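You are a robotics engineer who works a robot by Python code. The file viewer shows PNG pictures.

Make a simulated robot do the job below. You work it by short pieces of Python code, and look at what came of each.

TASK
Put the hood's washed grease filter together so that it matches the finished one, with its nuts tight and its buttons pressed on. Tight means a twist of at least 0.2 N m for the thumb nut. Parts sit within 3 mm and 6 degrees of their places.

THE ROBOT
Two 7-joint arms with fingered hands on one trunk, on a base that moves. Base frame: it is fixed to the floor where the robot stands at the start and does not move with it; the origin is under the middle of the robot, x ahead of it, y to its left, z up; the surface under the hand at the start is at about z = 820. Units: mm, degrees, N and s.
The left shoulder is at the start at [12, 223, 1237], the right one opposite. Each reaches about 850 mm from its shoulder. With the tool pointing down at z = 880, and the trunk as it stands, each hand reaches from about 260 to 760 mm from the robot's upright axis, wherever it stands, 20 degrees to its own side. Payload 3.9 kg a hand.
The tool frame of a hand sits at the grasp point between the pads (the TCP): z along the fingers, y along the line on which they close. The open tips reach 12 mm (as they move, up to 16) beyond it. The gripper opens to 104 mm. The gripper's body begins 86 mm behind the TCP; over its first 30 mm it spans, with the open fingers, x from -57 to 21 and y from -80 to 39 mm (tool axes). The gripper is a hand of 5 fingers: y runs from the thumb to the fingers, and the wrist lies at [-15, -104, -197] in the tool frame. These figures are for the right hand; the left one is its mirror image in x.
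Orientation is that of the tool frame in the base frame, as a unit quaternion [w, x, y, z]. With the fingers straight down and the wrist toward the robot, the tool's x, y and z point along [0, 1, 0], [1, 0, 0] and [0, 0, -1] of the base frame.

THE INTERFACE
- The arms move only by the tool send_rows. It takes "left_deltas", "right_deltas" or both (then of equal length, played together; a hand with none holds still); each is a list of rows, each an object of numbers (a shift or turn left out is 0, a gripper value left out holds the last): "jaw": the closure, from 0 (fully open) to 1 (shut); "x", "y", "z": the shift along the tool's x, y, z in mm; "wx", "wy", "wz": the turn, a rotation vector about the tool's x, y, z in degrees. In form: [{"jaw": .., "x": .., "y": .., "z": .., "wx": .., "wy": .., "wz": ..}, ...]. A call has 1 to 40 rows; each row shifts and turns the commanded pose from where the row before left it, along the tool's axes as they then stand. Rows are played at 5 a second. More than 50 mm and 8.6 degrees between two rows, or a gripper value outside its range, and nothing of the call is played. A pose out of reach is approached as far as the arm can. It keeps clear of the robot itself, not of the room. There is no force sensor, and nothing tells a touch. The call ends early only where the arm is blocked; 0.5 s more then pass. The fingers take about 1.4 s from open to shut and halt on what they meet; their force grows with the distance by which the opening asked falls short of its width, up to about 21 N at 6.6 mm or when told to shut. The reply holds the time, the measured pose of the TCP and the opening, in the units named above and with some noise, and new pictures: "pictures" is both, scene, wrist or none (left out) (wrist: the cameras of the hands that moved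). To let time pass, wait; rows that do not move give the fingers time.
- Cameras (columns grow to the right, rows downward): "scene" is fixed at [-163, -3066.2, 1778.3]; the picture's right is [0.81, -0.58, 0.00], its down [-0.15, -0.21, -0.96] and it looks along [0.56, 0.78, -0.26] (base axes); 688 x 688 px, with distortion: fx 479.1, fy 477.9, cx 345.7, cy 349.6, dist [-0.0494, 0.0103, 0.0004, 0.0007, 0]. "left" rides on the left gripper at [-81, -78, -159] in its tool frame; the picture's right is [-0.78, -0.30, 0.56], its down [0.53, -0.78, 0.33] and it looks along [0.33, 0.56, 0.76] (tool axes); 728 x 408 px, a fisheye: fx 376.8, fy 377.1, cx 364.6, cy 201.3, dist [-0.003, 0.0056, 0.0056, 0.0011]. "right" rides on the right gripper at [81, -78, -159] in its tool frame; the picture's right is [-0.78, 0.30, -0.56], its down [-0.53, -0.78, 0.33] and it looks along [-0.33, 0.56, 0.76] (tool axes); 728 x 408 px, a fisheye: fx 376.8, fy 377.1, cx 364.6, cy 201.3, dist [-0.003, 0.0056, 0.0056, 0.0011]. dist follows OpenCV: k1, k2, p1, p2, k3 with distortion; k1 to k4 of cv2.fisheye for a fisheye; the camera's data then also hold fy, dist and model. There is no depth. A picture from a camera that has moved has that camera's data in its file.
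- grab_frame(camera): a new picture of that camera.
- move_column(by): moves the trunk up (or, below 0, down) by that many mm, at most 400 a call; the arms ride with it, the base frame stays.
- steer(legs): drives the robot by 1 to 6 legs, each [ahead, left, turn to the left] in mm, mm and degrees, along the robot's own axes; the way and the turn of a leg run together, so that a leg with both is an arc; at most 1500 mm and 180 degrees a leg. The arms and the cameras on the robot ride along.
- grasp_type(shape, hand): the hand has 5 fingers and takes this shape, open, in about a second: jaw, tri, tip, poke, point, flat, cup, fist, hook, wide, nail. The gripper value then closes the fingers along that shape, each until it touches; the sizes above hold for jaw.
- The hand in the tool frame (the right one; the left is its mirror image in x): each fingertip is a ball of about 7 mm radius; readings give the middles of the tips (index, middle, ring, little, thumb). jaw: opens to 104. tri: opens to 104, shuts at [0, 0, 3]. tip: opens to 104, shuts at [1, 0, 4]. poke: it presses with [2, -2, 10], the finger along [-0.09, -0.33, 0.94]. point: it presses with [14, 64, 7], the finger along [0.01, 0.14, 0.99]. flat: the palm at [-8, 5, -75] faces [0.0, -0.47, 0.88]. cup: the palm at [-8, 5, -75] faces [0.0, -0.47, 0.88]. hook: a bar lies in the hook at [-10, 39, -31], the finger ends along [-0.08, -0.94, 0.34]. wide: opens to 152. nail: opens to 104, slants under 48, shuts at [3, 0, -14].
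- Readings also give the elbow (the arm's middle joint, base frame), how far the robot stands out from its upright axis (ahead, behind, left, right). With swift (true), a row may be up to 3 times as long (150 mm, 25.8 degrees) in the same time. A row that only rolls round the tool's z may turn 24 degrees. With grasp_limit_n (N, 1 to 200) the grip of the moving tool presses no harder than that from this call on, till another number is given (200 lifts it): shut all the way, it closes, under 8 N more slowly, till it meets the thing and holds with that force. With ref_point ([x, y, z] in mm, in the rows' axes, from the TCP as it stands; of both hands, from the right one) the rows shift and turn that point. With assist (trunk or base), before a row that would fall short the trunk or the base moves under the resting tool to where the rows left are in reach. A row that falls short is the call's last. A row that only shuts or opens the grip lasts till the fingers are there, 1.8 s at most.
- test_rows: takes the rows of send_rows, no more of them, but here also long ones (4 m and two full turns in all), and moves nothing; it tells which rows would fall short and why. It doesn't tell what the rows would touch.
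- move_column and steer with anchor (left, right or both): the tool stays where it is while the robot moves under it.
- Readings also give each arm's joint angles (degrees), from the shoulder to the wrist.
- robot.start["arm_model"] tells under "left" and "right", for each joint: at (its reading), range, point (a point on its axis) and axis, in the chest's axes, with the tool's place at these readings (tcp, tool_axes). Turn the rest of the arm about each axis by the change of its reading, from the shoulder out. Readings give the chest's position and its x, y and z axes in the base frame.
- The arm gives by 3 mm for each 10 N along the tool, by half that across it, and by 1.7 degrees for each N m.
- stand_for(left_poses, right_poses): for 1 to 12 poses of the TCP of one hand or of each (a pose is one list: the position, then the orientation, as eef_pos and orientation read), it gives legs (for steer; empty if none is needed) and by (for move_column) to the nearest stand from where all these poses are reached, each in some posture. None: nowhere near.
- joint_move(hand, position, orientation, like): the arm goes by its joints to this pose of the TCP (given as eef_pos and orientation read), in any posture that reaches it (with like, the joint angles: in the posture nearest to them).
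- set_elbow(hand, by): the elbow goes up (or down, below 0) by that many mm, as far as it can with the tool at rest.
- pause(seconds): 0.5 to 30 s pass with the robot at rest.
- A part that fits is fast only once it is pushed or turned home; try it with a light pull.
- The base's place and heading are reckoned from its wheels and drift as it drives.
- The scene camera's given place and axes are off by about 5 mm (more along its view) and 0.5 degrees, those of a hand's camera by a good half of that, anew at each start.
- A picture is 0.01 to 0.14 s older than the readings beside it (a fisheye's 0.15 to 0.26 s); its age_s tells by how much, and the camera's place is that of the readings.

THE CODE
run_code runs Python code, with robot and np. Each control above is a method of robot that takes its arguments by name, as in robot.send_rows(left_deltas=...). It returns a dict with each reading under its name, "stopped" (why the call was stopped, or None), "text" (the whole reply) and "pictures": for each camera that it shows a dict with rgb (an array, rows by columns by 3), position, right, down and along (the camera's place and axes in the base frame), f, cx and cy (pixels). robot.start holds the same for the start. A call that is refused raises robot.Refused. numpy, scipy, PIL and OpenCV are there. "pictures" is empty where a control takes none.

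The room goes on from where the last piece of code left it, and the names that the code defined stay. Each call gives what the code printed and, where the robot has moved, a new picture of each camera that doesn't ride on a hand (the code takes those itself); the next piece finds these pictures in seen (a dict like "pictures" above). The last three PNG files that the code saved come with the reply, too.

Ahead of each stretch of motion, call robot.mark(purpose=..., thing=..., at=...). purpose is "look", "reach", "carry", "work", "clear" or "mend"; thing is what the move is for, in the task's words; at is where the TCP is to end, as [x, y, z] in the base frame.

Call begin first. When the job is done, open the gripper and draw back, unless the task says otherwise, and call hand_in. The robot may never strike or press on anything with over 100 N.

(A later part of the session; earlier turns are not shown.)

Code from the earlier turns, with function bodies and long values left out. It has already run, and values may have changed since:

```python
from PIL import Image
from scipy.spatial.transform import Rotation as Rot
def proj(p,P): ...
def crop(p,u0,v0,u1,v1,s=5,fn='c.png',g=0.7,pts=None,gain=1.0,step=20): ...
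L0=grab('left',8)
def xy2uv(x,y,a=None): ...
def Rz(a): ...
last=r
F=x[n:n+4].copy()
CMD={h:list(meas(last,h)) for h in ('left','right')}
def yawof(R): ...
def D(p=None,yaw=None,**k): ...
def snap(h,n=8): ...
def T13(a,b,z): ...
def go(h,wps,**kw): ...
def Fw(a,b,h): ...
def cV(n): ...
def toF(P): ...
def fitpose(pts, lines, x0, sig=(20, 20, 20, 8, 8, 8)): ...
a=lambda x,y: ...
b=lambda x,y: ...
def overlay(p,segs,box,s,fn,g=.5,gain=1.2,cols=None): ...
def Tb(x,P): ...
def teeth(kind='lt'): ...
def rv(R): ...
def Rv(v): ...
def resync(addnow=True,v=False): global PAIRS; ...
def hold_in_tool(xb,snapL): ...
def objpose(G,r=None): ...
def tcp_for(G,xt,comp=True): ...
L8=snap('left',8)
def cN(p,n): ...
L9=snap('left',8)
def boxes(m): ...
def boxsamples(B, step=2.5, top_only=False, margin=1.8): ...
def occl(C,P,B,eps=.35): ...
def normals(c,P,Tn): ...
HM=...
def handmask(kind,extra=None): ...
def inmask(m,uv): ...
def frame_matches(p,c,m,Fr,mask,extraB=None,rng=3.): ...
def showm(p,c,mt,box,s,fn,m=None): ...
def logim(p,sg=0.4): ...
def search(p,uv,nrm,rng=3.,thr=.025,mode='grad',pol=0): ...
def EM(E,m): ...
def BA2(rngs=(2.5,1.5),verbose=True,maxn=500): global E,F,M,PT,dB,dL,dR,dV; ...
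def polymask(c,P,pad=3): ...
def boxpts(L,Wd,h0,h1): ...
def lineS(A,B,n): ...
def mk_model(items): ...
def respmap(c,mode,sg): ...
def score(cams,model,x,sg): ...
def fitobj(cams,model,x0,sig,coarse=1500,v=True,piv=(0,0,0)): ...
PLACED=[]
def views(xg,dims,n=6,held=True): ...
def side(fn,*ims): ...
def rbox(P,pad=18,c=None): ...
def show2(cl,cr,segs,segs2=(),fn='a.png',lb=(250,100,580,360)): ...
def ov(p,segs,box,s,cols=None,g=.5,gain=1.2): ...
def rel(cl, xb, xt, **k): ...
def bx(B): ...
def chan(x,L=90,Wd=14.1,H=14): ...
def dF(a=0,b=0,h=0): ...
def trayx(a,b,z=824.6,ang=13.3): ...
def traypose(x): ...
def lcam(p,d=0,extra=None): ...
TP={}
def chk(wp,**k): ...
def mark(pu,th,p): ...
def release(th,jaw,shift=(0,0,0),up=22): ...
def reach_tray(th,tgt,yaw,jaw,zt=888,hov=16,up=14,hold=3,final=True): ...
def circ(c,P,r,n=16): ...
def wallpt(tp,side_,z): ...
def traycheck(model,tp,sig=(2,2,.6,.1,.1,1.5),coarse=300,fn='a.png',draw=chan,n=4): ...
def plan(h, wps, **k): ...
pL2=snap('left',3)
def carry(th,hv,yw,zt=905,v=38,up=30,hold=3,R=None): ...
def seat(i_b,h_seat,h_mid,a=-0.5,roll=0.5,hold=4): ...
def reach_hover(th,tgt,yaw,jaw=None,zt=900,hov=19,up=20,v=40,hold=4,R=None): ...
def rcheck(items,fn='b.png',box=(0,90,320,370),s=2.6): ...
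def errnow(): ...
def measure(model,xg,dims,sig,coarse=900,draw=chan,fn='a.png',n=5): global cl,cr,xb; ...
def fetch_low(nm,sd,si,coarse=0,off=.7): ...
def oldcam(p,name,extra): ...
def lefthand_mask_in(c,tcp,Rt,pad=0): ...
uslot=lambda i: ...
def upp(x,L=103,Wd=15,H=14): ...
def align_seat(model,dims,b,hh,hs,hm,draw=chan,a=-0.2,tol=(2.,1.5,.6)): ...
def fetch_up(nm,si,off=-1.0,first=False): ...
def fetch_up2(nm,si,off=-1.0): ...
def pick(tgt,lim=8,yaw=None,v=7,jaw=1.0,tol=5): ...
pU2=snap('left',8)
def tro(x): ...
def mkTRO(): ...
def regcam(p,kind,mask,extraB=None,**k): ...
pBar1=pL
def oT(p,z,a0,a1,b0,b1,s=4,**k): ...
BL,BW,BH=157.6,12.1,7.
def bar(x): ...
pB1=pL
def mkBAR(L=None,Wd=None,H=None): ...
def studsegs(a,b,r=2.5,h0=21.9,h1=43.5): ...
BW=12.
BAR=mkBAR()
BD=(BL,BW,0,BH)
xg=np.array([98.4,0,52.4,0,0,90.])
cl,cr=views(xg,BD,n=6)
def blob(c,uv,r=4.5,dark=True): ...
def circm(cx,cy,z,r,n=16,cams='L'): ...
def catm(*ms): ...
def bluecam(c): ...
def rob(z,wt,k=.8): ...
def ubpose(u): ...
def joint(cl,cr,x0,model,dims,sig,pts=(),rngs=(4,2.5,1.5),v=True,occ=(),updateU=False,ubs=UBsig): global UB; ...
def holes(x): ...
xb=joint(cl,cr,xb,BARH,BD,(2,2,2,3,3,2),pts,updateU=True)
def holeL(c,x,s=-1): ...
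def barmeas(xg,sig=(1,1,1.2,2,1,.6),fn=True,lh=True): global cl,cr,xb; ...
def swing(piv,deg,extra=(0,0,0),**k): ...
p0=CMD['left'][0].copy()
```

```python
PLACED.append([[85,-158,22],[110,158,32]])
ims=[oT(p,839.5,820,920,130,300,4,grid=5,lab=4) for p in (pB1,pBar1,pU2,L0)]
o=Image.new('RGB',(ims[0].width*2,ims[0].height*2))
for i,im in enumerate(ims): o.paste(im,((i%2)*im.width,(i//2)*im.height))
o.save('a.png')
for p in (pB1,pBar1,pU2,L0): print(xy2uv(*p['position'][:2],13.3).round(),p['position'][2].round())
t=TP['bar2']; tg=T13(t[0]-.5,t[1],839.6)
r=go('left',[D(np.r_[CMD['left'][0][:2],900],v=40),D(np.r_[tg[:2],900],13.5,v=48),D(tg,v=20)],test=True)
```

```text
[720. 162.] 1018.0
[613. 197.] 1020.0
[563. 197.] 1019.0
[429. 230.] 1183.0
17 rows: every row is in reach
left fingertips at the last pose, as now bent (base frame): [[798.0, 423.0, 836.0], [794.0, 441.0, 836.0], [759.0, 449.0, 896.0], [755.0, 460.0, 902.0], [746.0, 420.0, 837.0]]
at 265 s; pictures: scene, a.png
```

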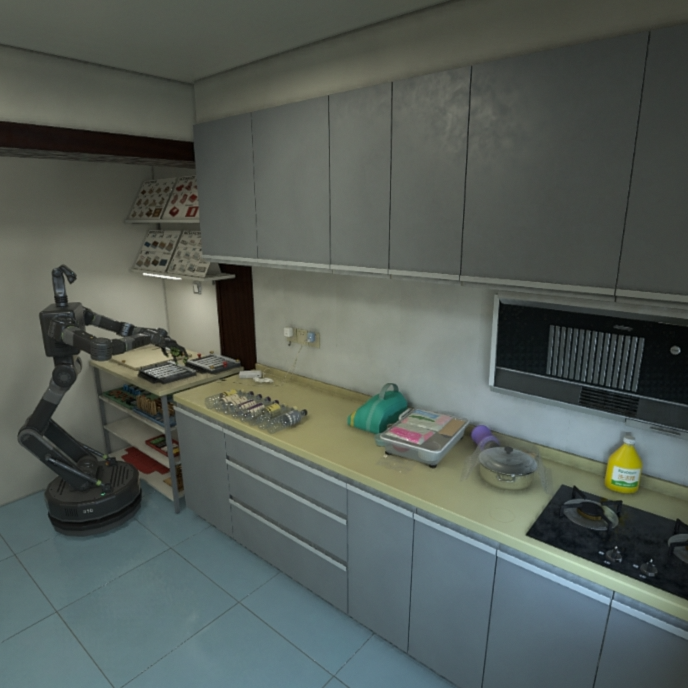

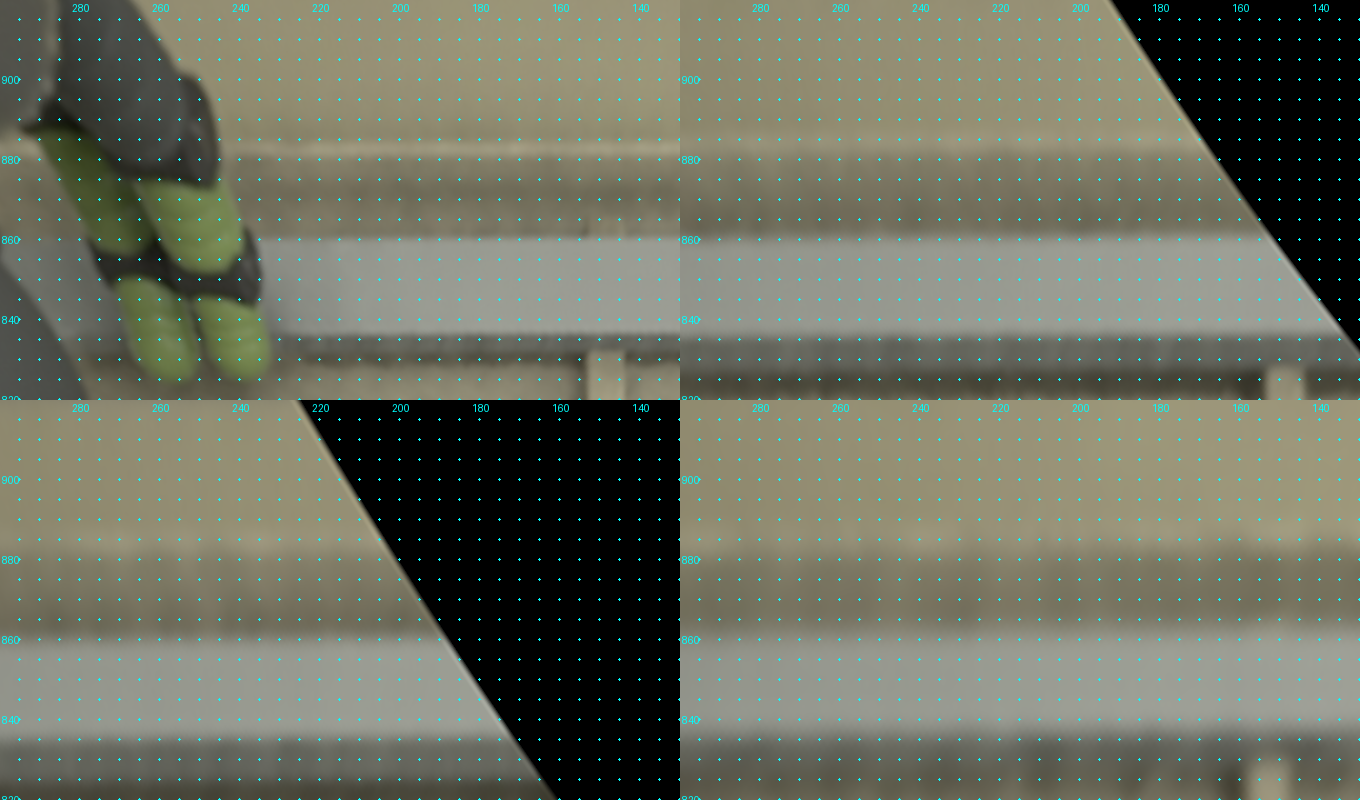

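```python
t=TP['bar2']; tg=T13(t[0]-1.3,t[1],840)
reach_hover('clamp bar',tg,13.5,jaw=0.70,hov=19,up=8,hold=4)
resync()
pL=snap('left',6); pB2=pL; c=lcam(pL)
x=fitobj([c],BAR,trayx(t[0],t[1],832.9,13.5),(2,2,.6,.1,.1,1.),coarse=200); print(traypose(x), xy2uv(*pL['tcp'][:2],13.3), pL['tips'][[0,1,4]])
ov(c,bar(x),(180,40,728,408),2.6,g=.7,gain=1).save('a.png')
oT(pL,839.5,820,900,60,260,6,grid=5,lab=4,fn='b.png')
```

```text
t 270.2 left pos [771.2 424.7 859.5] yaw 13.24 err [ 1.4 -1.6  0.5] [ 0.16  0.02 -0.26] gap 32.5 stop None
   tips [[-8.7, 23.0, 4.4], [8.6, 23.3, 2.3], [-0.1, -23.5, 2.7]] q [52.1, 58.4, -48.8, 28.6, 79.3, -40.0, -8.3] elb [390.5, 300.3, 1132.7]
obj [267.21 511.43  10.97   0.     0.    92.09] sd [0.26 0.27 0.51 0.1  0.1  0.08] [('L', 60, 62, 0.08)]
[ 846.03  235.51  832.76 -346.42] [848.21767007 235.89470995] [[ -8.7  23.    4.4]
 [  8.6  23.3   2.3]
 [ -0.1 -23.5   2.7]]
at 270 s; pictures: scene, a.png, b.png
```

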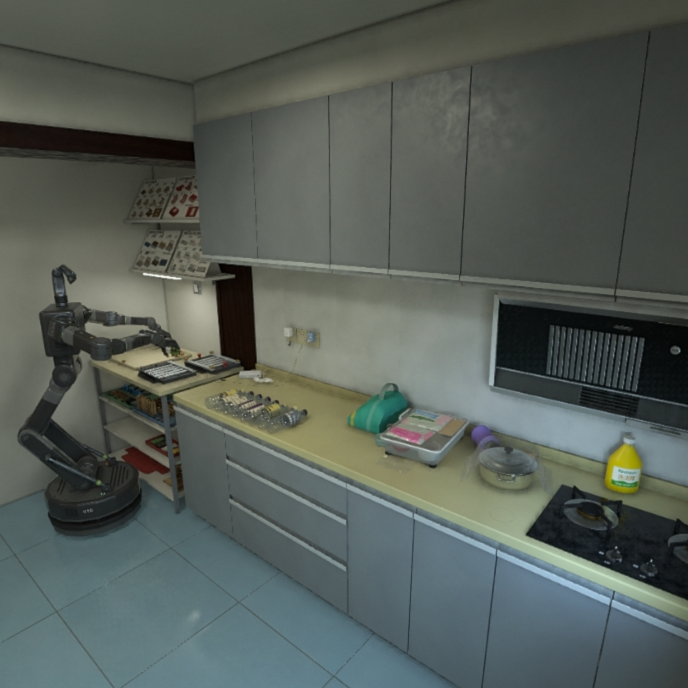

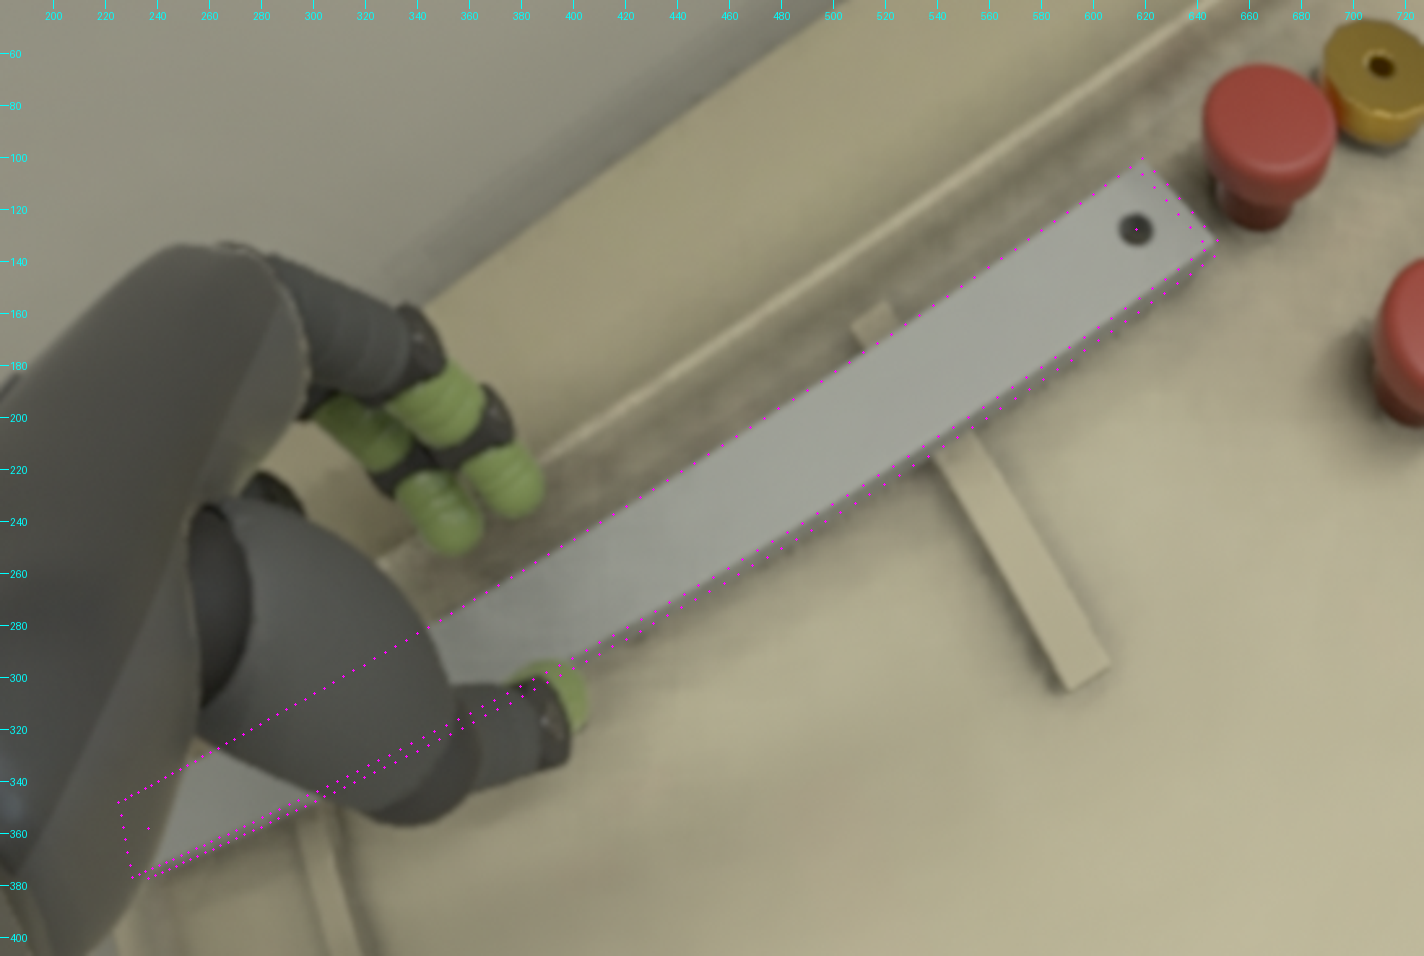

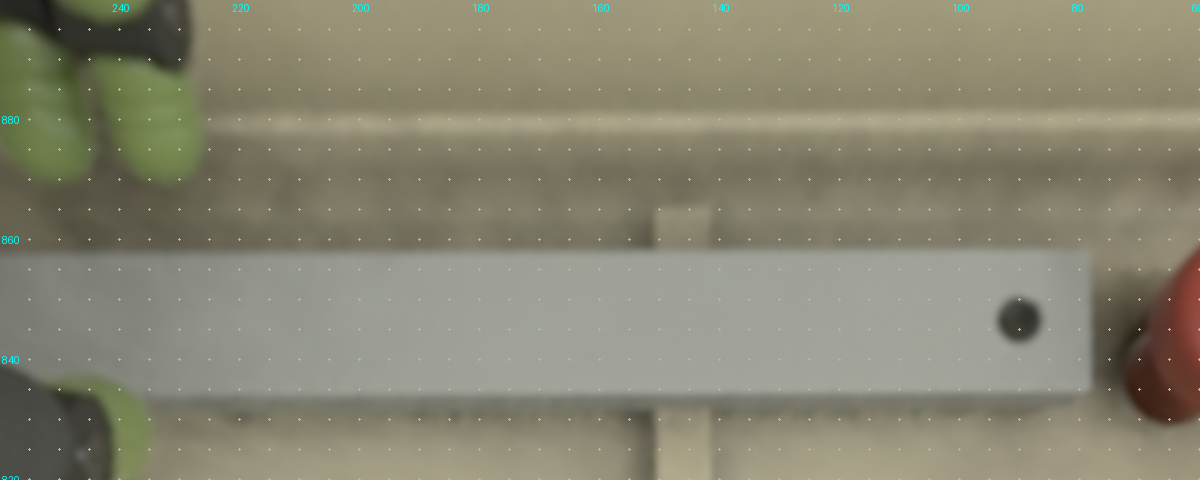

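```python
def camR(p): return np.array([p['right'],p['down'],p['along']])
# camera mount from the start data
ms=[]
for p in (pB1,pB2,pBar1,pU2,pL2,L8,L9):
    if 'tcp' in p: ms.append((p['Rt'].T@(p['position']-p['tcp']),camR(p)@p['Rt'])); print(ms[-1][0].round(2))
CMp=np.mean([m[0] for m in ms],0); CMR=Rot.from_matrix([m[1] for m in ms]).mean().as_matrix(); print(CMp,CMR)
def tcpcam(p):
    Rt=camR(p).T@CMR; return p['position']-Rt@CMp,Rt
print(xy2uv(*tcpcam(pB2)[0][:2],13.3),tcpcam(pB2)[0][2],yawof(tcpcam(pB2)[1]), xy2uv(*CMD['left'][0][:2],13.3))
ps=[robot.grab_frame(camera='left') for i in range(5)]
for r in ps: print(r['pictures']['left']['position'], r.get('left_eef_pos'), r.get('t'))
```

```text
[ -81.57  -77.08 -158.79]
[ -80.71  -79.44 -159.85]
[ -81.98  -78.4  -159.04]
[ -81.51  -78.75 -160.17]
[ -83.14  -77.34 -159.7 ]
[ -80.99  -77.61 -160.63]
[ -80.15  -78.22 -161.47]
[ -81.43362802  -78.11974722 -159.95028563] [[-0.7758371  -0.29648181  0.55693386]
 [ 0.53522421 -0.77667321  0.33213517]
 [ 0.33408358  0.55576727  0.76125613]]
[846.85879604 236.68171815] 859.4154111839725 13.15806323616003 [847.37589834 237.58190595]
[ 712.4  327.5 1019.1] None None
[ 712.4  327.5 1019.1] None None
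[ 712.4  327.5 1019.1] None None
[ 712.4  327.5 1019.1] None None
[ 712.4  327.5 1019.1] None None
at 270 s; pictures: none, as the robot has not moved
```

```python
dT=lambda a,b,z: T13(a,b,z)
p0=CMD['left'][0].copy(); R1_=Rz(.25)@CMD['left'][1]
go('left',[dict(p=p0+dT(-3,-1.2,-2),R=R1_,v=4),dict(p=p0+dT(-3,-1.2,-15.8),v=6),dict(p=p0+dT(-6,-1.2,-19.7),v=3)],blend=.4,hold=2)
if errnow()[2]>4: raise RuntimeError('blocked?')
go('left',[D(jaw=1.0)],blend=0,grasp_limit_n=14)
carry('clamp bar',Fw(-97.9,0,58),F[3],hold=5); resync()
xg=np.array([-97.9,0,51,0,0,90.])
cl,cr=views(xg,BD,n=6)
xb=fitobj([cl,cr],BAR,xg,(1.5,1.5,1.5,2.5,2.5,1.5),coarse=1200)
ov(cl,bar(xb),(200,60,680,408),2.6).save('a.png'); ov(cr,bar(xb),(0,120,250,370),4).save('b.png')
```

```text
t 271.8 left pos [765.6 423.8 844.4] yaw 13.23 err [1.2 0.2 5. ] [ 0.46 -0.51 -0.49] gap 31.9 stop None
   tips [[-8.7, 23.0, 4.4], [8.5, 20.9, 3.0], [-0.1, -23.5, 2.7]] q [49.5, 58.0, -48.0, 28.9, 80.0, -37.5, -8.2] elb [389.9, 302.0, 1125.1]
Traceback (most recent call last):
  File "code119", line 4, in <module>
    if errnow()[2]>4: raise RuntimeError('blocked?')
                      ^^^^^^^^^^^^^^^^^^^^^^^^^^^^^^
RuntimeError: blocked?
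at 272 s; pictures: scene
```

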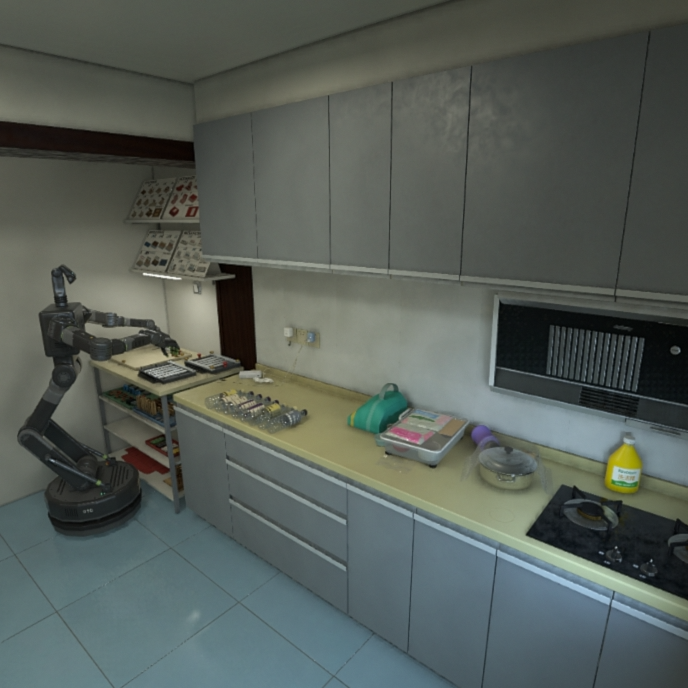

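```python
pL=snap('left',6); c=lcam(pL)
x=fitobj([c],BAR,trayx(844,235.5,832.9,13.5),(3,2,.6,.1,.1,1.),coarse=300); print(traypose(x), xy2uv(*tcpcam(pL)[0][:2],13.3), tcpcam(pL)[0][2], last['left_fingertips'])
ov(c,bar(x),(230,60,680,400),3,g=.7,gain=1).save('a.png')
```

```text
obj [268.02 514.15  10.92   0.01  -0.    92.21] sd [0.29 0.27 0.51 0.1  0.1  0.09] [('L', 53, 53, 0.06)]
[ 846.92  238.19  832.72 -346.3 ] [844.34323851 235.82908322] 845.4181898272259 [[-8.7, 23.0, 4.4], [8.5, 20.9, 3.0], [24.5, -7.4, -56.4], [36.3, -7.9, -62.0], [-0.1, -23.5, 2.7]]
at 272 s; pictures: a.png
```

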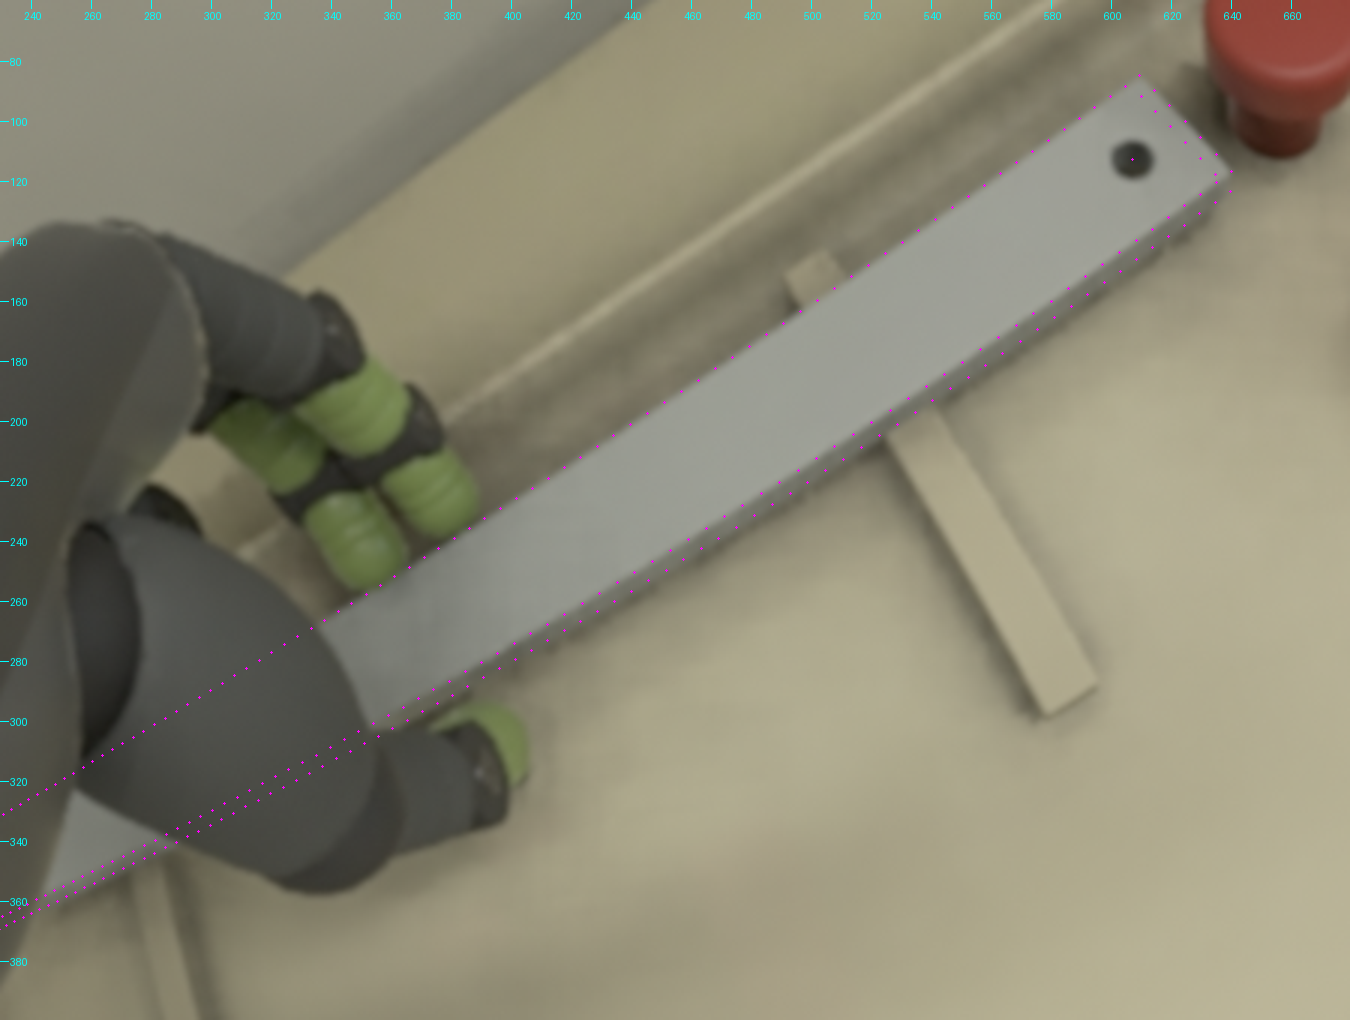

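```python
p0=CMD['left'][0].copy()
go('left',[dict(p=p0+dT(-1.5,.7,3.8),v=4),dict(p=p0+dT(-6,1.2,3.2),v=4),dict(p=p0+dT(-7,1.2,0),v=3)],blend=.3,hold=3)
pL=snap('left',6); c=lcam(pL)
x=fitobj([c],BAR,trayx(841,238,832.9,13.5),(3,2,.6,.1,.1,1.5),coarse=400); print(traypose(x), xy2uv(*tcpcam(pL)[0][:2],13.3), tcpcam(pL)[0][2], last['left_fingertips'])
ov(c,bar(x),(230,60,680,400),3,g=.7,gain=1).save('a.png')
```

```text
t 273.7 left pos [758.2 424.  840.3] yaw 13.81 err [0.9 0.8 0.9] [-0.17 -0.01  0.08] gap 31.3 stop None
   tips [[-8.7, 23.0, 4.4], [9.2, 22.5, 4.1], [0.1, -24.1, 3.4]] q [46.8, 60.1, -48.3, 33.3, 79.4, -37.5, -4.1] elb [379.2, 312.9, 1124.4]
obj [258.14 513.81  10.74   0.02  -0.    91.51] sd [0.29 0.28 0.52 0.1  0.1  0.1 ] [('L', 52, 52, 0.11)]
[ 837.03  238.17  832.53 -347.  ] [834.15778566 237.30691446] 839.6343689175226 [[-8.7, 23.0, 4.4], [9.2, 22.5, 4.1], [24.5, -7.4, -56.4], [36.3, -7.9, -62.0], [0.1, -24.1, 3.4]]
at 274 s; pictures: scene, a.png
```

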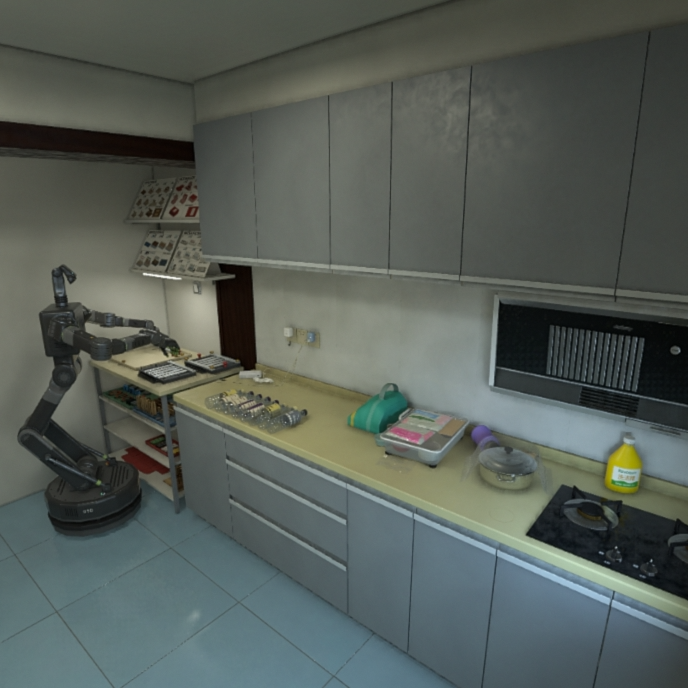

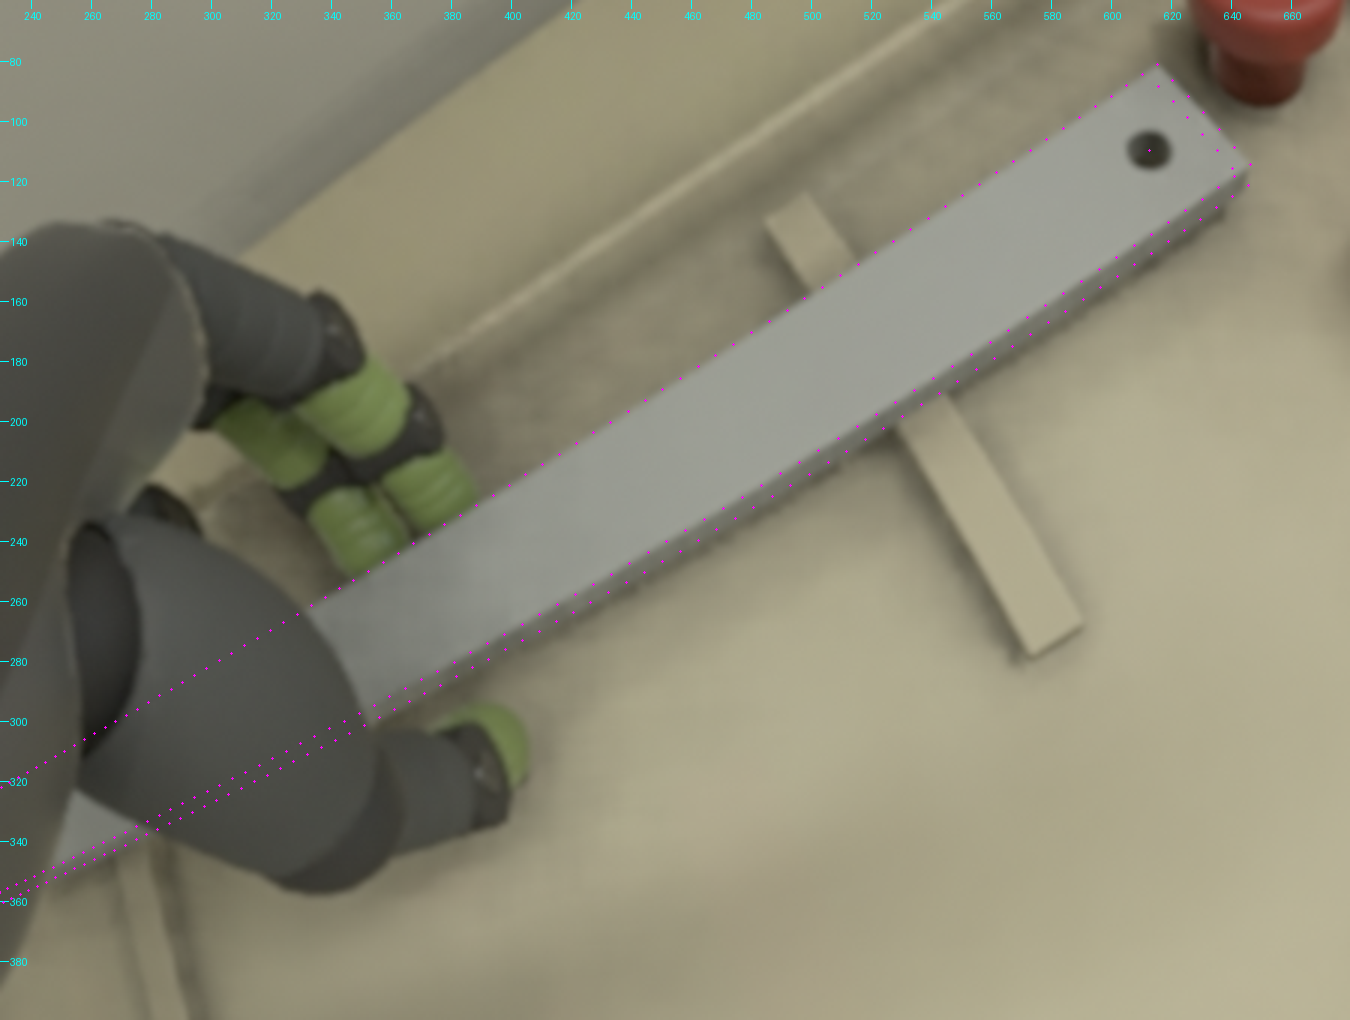

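```python
pB2b=pL
go('left',[D(jaw=1.0)],blend=0,grasp_limit_n=14)
carry('clamp bar',Fw(-97.9,-.5,57.5),F[3],hold=5); resync()
xg=np.array([-97.9,0,50.5,0,0,90.])
cl,cr=views(xg,BD,n=6)
xb=fitobj([cl,cr],BAR,xg,(1.5,1.5,1.5,2.5,2.5,1.5),coarse=1200)
ov(cl,bar(xb),(200,60,680,408),2.6).save('a.png'); ov(cr,bar(xb),(0,120,250,370),4).save('b.png')
```

```text
t 275.3 left pos [758.5 423.8 839.9] yaw 13.65 err [1.2 0.6 0.5] [-0.17 -0.01 -0.08] gap 22.8 stop None
   tips [[-8.2, 16.9, 3.9], [8.1, 17.6, 3.1], [0.2, -17.0, 2.2]] q [46.8, 60.1, -48.2, 33.3, 79.5, -37.4, -4.1] elb [379.2, 312.9, 1124.4]
t 282.0 left pos [ 512.  -149.4  879.4] yaw 11.20 err [-1.4  1.2  0.1] [ 0.1  -0.23 -0.3 ] gap 21.6 stop None
   tips [[-7.5, 16.8, 4.0], [8.1, 17.6, 3.1], [0.0, -17.0, 3.1]] q [46.4, 26.3, -72.9, 115.2, 14.6, -108.7, 96.6] elb [418.1, 142.8, 1029.4]
reg L [-0.11 -0.88 -0.02 -0.   -0.02  0.05] n 296 med 0.3
reg R [ 0.01 -0.02  0.    0.04 -0.04 -0.03] n 293 med 0.24
obj [-97.57   1.37  49.7    0.41  -0.97  89.07] sd [0.63 0.56 1.22 0.91 1.31 0.37] [('L', 37, 52, 0.48), ('R', 44, 46, 0.19)]
at 282 s; pictures: scene, a.png, b.png
```

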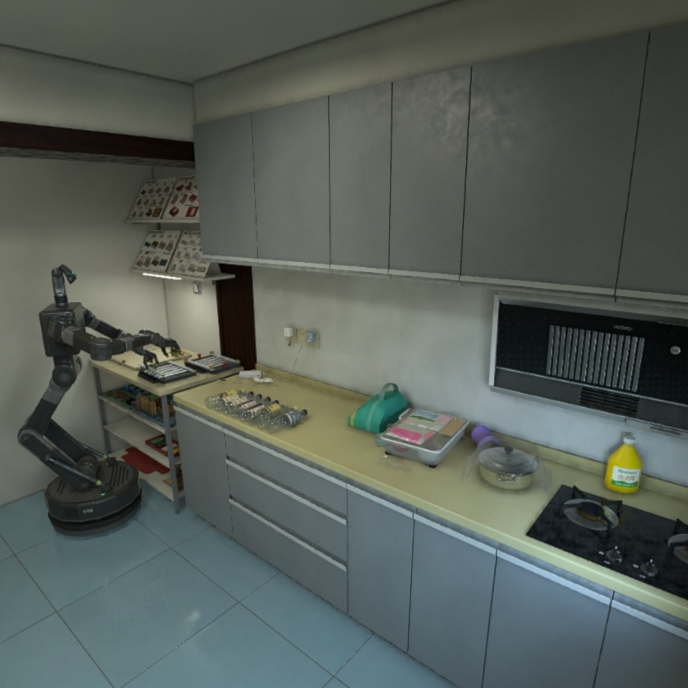

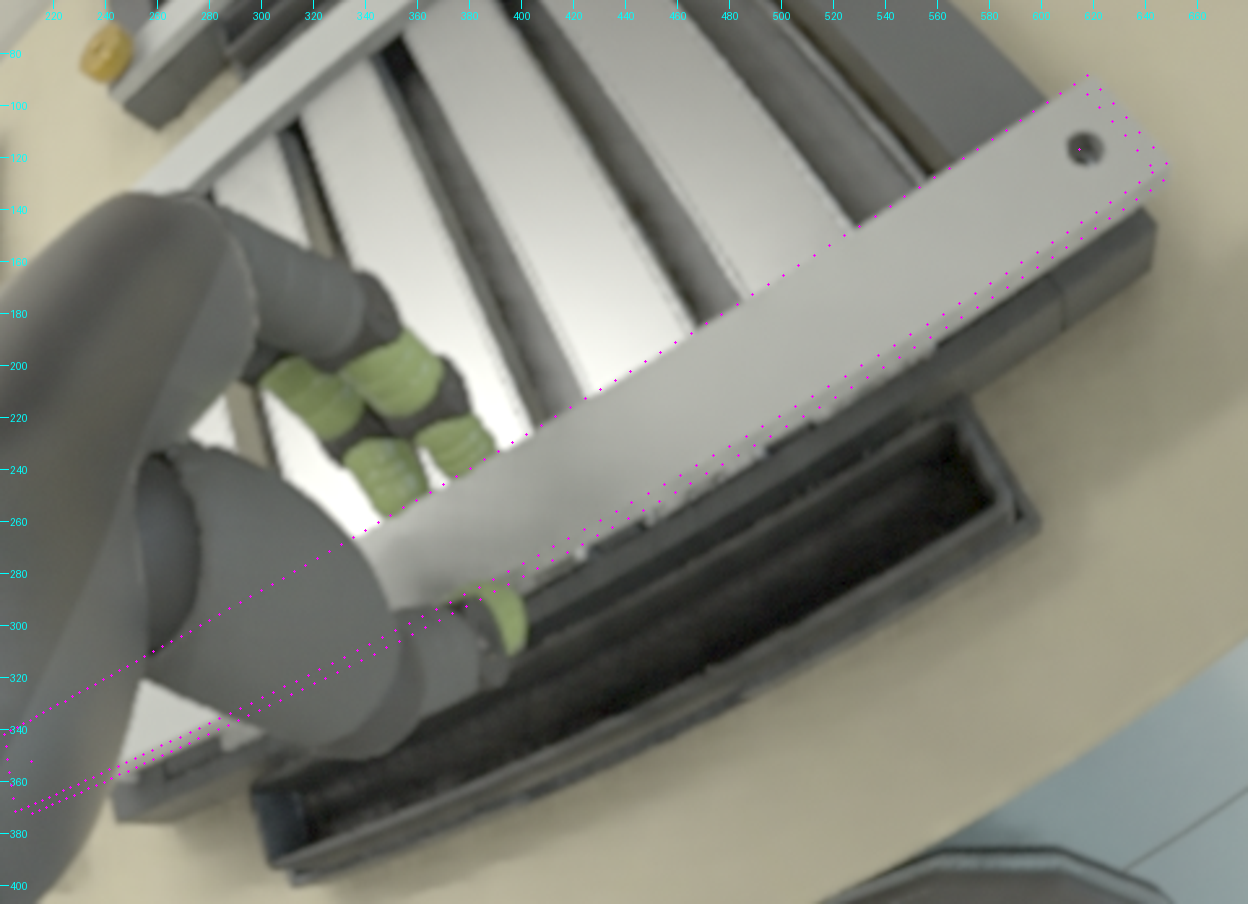

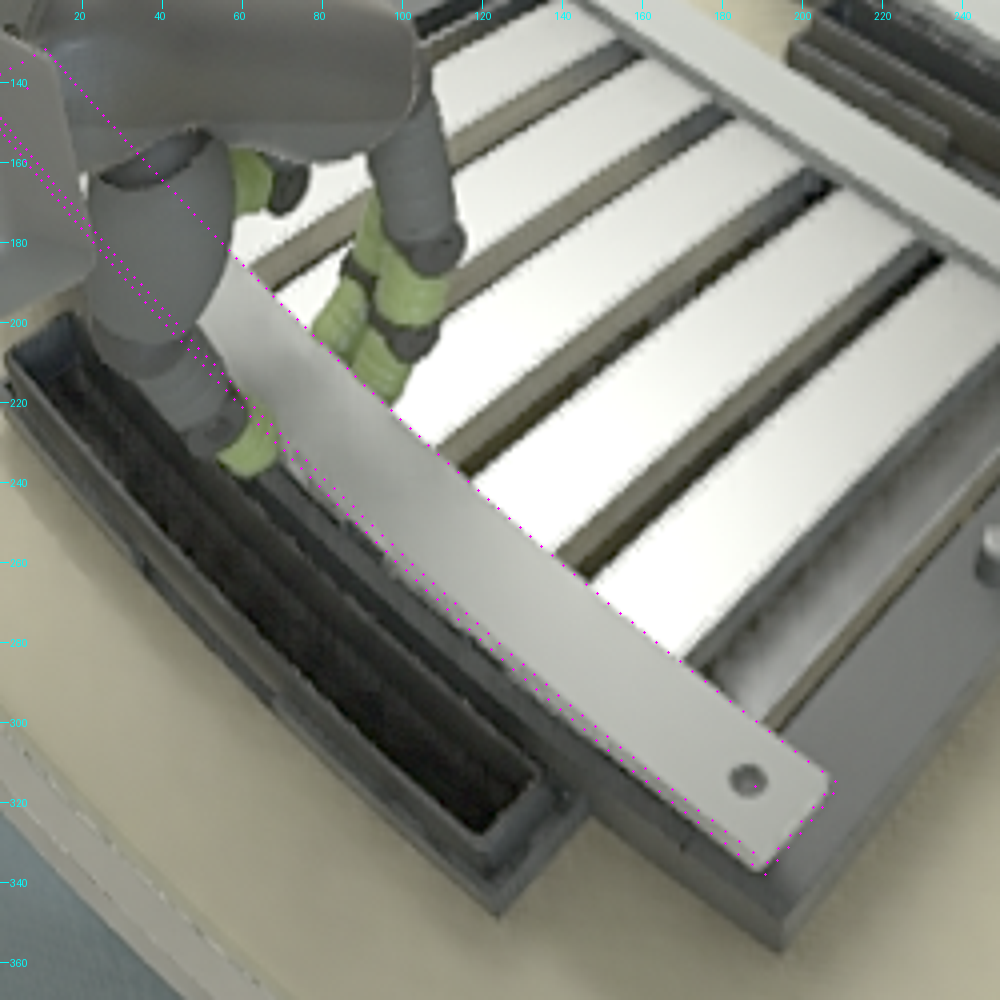

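```python
BH=6.6
BARH=catm(mkBAR(),circm(-145.6,0,BH,3.6,20,'L'),circm(-145.6,0,BH,3.6,16,'R'),mk_model([([-BL+4,BW,0],[BL-4,BW,0],44,'grad','LR')]))
HM['Lb']=HM['L']
print(HM['L'],HM['Ln'])
pts=[('R',[-145.6,0,BH],np.array([186.6,314.3]),.4),('L',[-145.6,0,BH],np.array([616.7,116.3]),.4)]
x0=np.array([-97.9,1,toF(cl['tcp'])[2]-8.4,0,0,89.6]); print(toF(cl['tcp']))
xb=joint(cl,cr,x0,BARH,BD,(2,2,1,.8,.8,1.5),pts)
print(holes(xb),toF(cl['tcp']))
sg=bar(xb)
side('a.png',ov(cl,sg,(560,70,670,190),7),ov(cl,sg,(220,290,340,400),7.5)); ov(cr,sg,(130,270,230,360),9).save('b.png')
```

```text
[[  0 270]
 [ 90 255]
 [180 175]
 [240 125]
 [290 130]
 [345 150]
 [380 200]
 [394 232]
 [385 255]
 [365 265]
 [365 285]
 [398 285]
 [412 305]
 [408 340]
 [365 352]
 [345 362]
 [265 335]
 [255 408]
 [  0 408]] [[  0 270]
 [ 90 255]
 [180 175]
 [240 125]
 [290 130]
 [365 178]
 [392 225]
 [405 255]
 [402 300]
 [365 325]
 [345 338]
 [265 325]
 [255 408]
 [  0 408]]
[-98.27451482   0.64351065  58.03390157]
dL [-0.55 -1.23  0.03 -0.08  0.07  0.04] dR [-0.1   0.16  0.01 -0.   -0.    0.  ] 
obj [-98.26   1.93  50.37   0.11   0.86  88.48] sd [0.37 0.14 0.79 0.51 0.47 0.15] [('L', -1, 342, 0.31), ('L', 9, 88, 0.2), ('R', -1, 293, 0.28), ('R', 9, 75, 0.23), ('R', [-0.12, 0.43]), ('L', [0.13, 0.29])]
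[array([-102.13, -143.61,   51.61]), array([-94.4 , 147.48,  49.13])] [-98.15698533   0.69663352  58.14669769]
at 282 s; pictures: a.png, b.png
```

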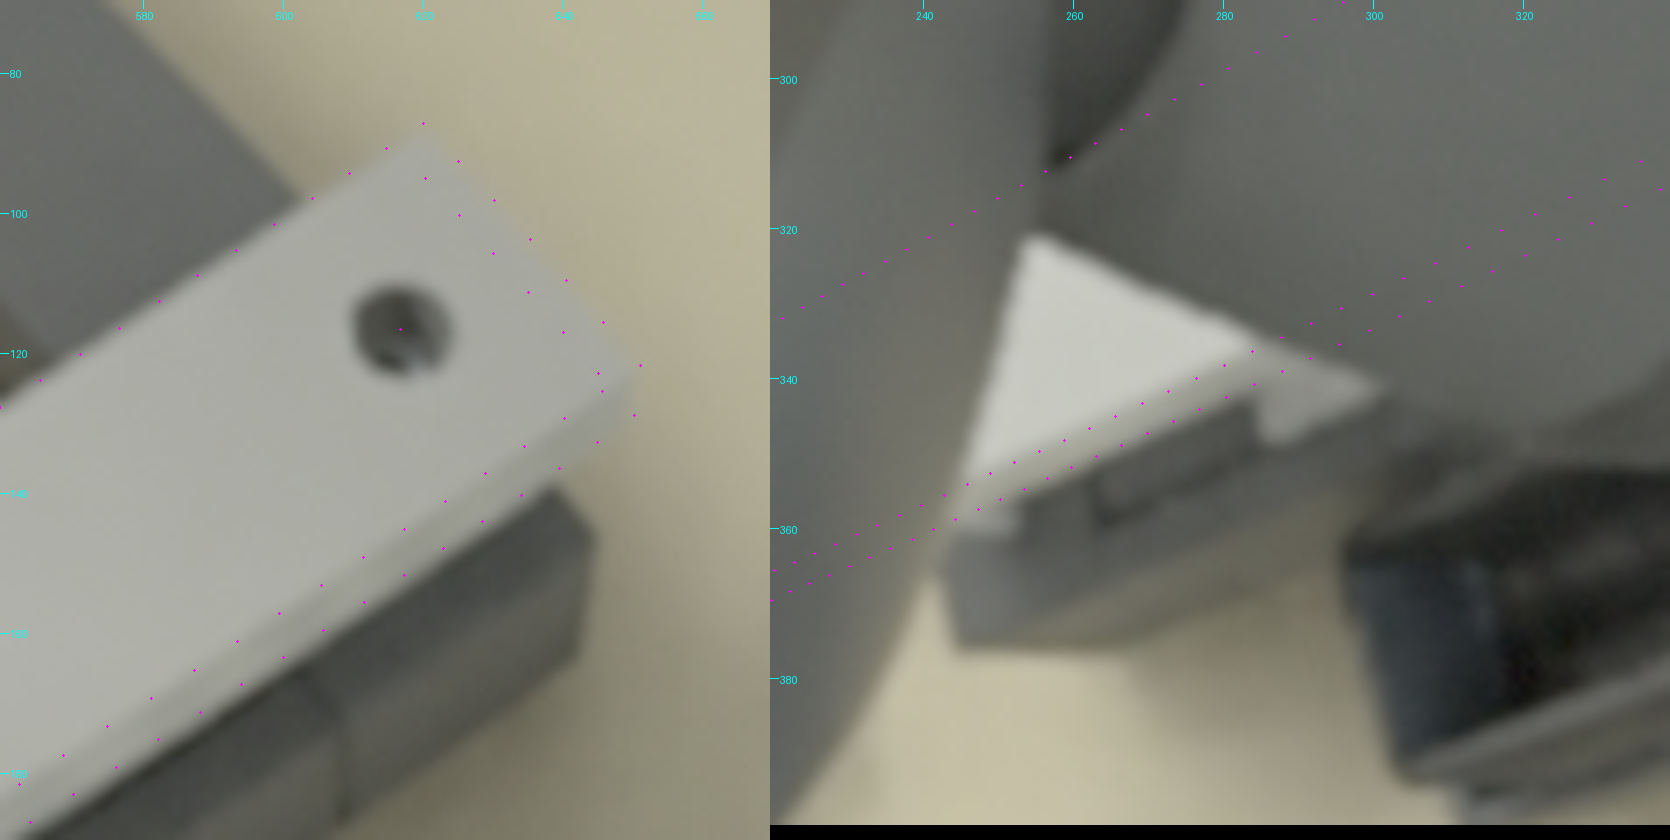

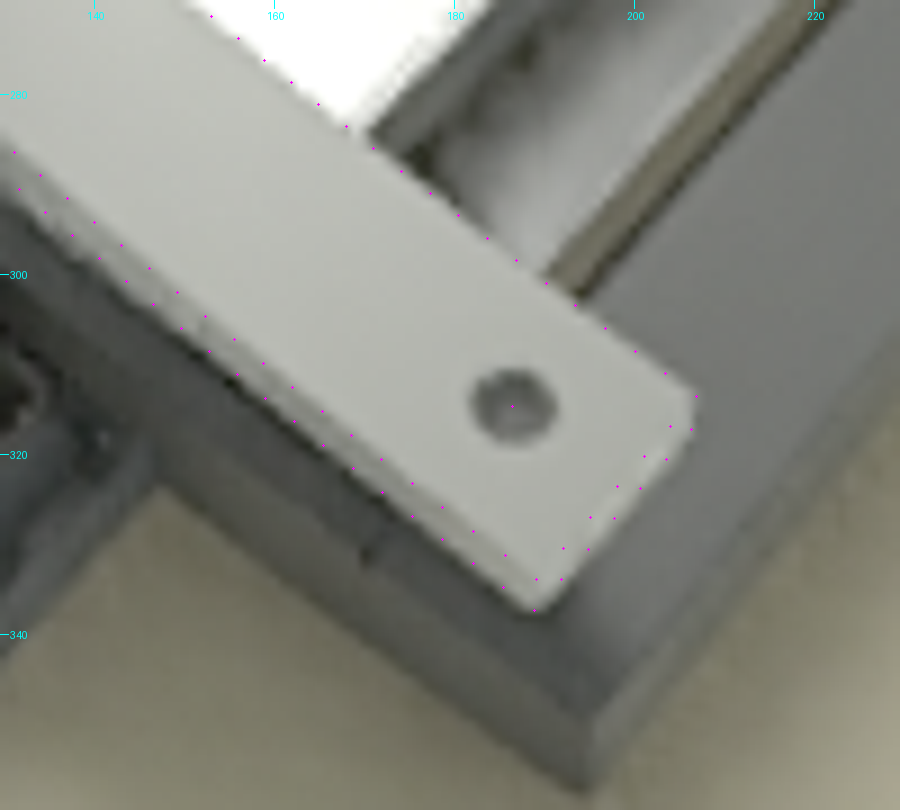

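```python
HM['Lw']=HM['L'].copy()
HM['L']=np.array([[0,270],[90,255],[180,175],[240,125],[290,130],[345,150],[380,200],[394,232],[385,255],[365,265],[365,285],[398,283],[408,300],[400,328],[365,345],[345,356],[318,352],[300,344],[257,325],[247,362],[234,408],[0,408]])
cl['omask']=handmask('L')
BARH=catm(BARH,mk_model([([70,BW,BH],[128,BW,BH],14,'grad','L'),([70,BW,0],[128,BW,0],14,'grad','L')]))
xb=joint(cl,cr,xb,BARH,BD,(2,2,1,.8,.8,1.5),pts)
print(holes(xb),toF(cl['tcp']))
sg=bar(xb)
side('b.png',ov(cl,sg,(560,70,670,190),7),ov(cl,sg,(220,290,340,400),7.5))
def barmeas2(xg,sig=(1,1,1.,.8,.8,.6)):
    global cl,cr,xb
    cl,cr=views(xg,BD,n=8)
    x=joint(cl,cr,xg,BARH,BD,sig,(),rngs=(4,3),v=False)
    xg2=x.copy(); xg2[2:5]=xg[2:5]
    xb=joint(cl,cr,x,BARH,BD,np.array(sig)*1.3,(),rngs=(2.5,1.5))
    print('holes',holes(xb),'tcp',toF(cl['tcp']).round(2),'err',errnow().round(1))
    sg=bar(xb); st=studsegs(-97.9,-145.6,2.5)+studsegs(-97.9,145.6,2.5); co=[(255,0,255)]*len(sg)+[(0,255,0)]*len(st)
    def bx(c,b,w): u,v=proj(c,Fw(-97.9,b,45)).astype(int); u=max(u,w); return (u-w,v-w,u+w,v+w)
    side('a.png',ov(cl,sg+st,bx(cl,-145.6,36),7.5,co),ov(cl,sg+st,(220,300,310,390),6,co),ov(cr,sg+st,bx(cr,-145.6,27),10,co))
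    return xb
```

```text
dL [-0.46 -1.27  0.03 -0.09  0.05  0.04] dR [-0.08  0.09  0.05  0.01  0.    0.01] 
obj [-98.47   1.98  50.79   0.71   1.29  88.49] sd [0.34 0.14 0.78 0.49 0.45 0.14] [('L', -1, 358, 0.32), ('L', 9, 110, 0.26), ('R', -1, 296, 0.29), ('R', 9, 75, 0.24), ('R', [-0.16, 0.37]), ('L', [0.15, 0.3])]
[array([-102.29, -143.56,   51.77]), array([-94.64, 147.53,  49.81])] [-98.16016393   0.65706311  58.13478045]
at 282 s; pictures: b.png
```

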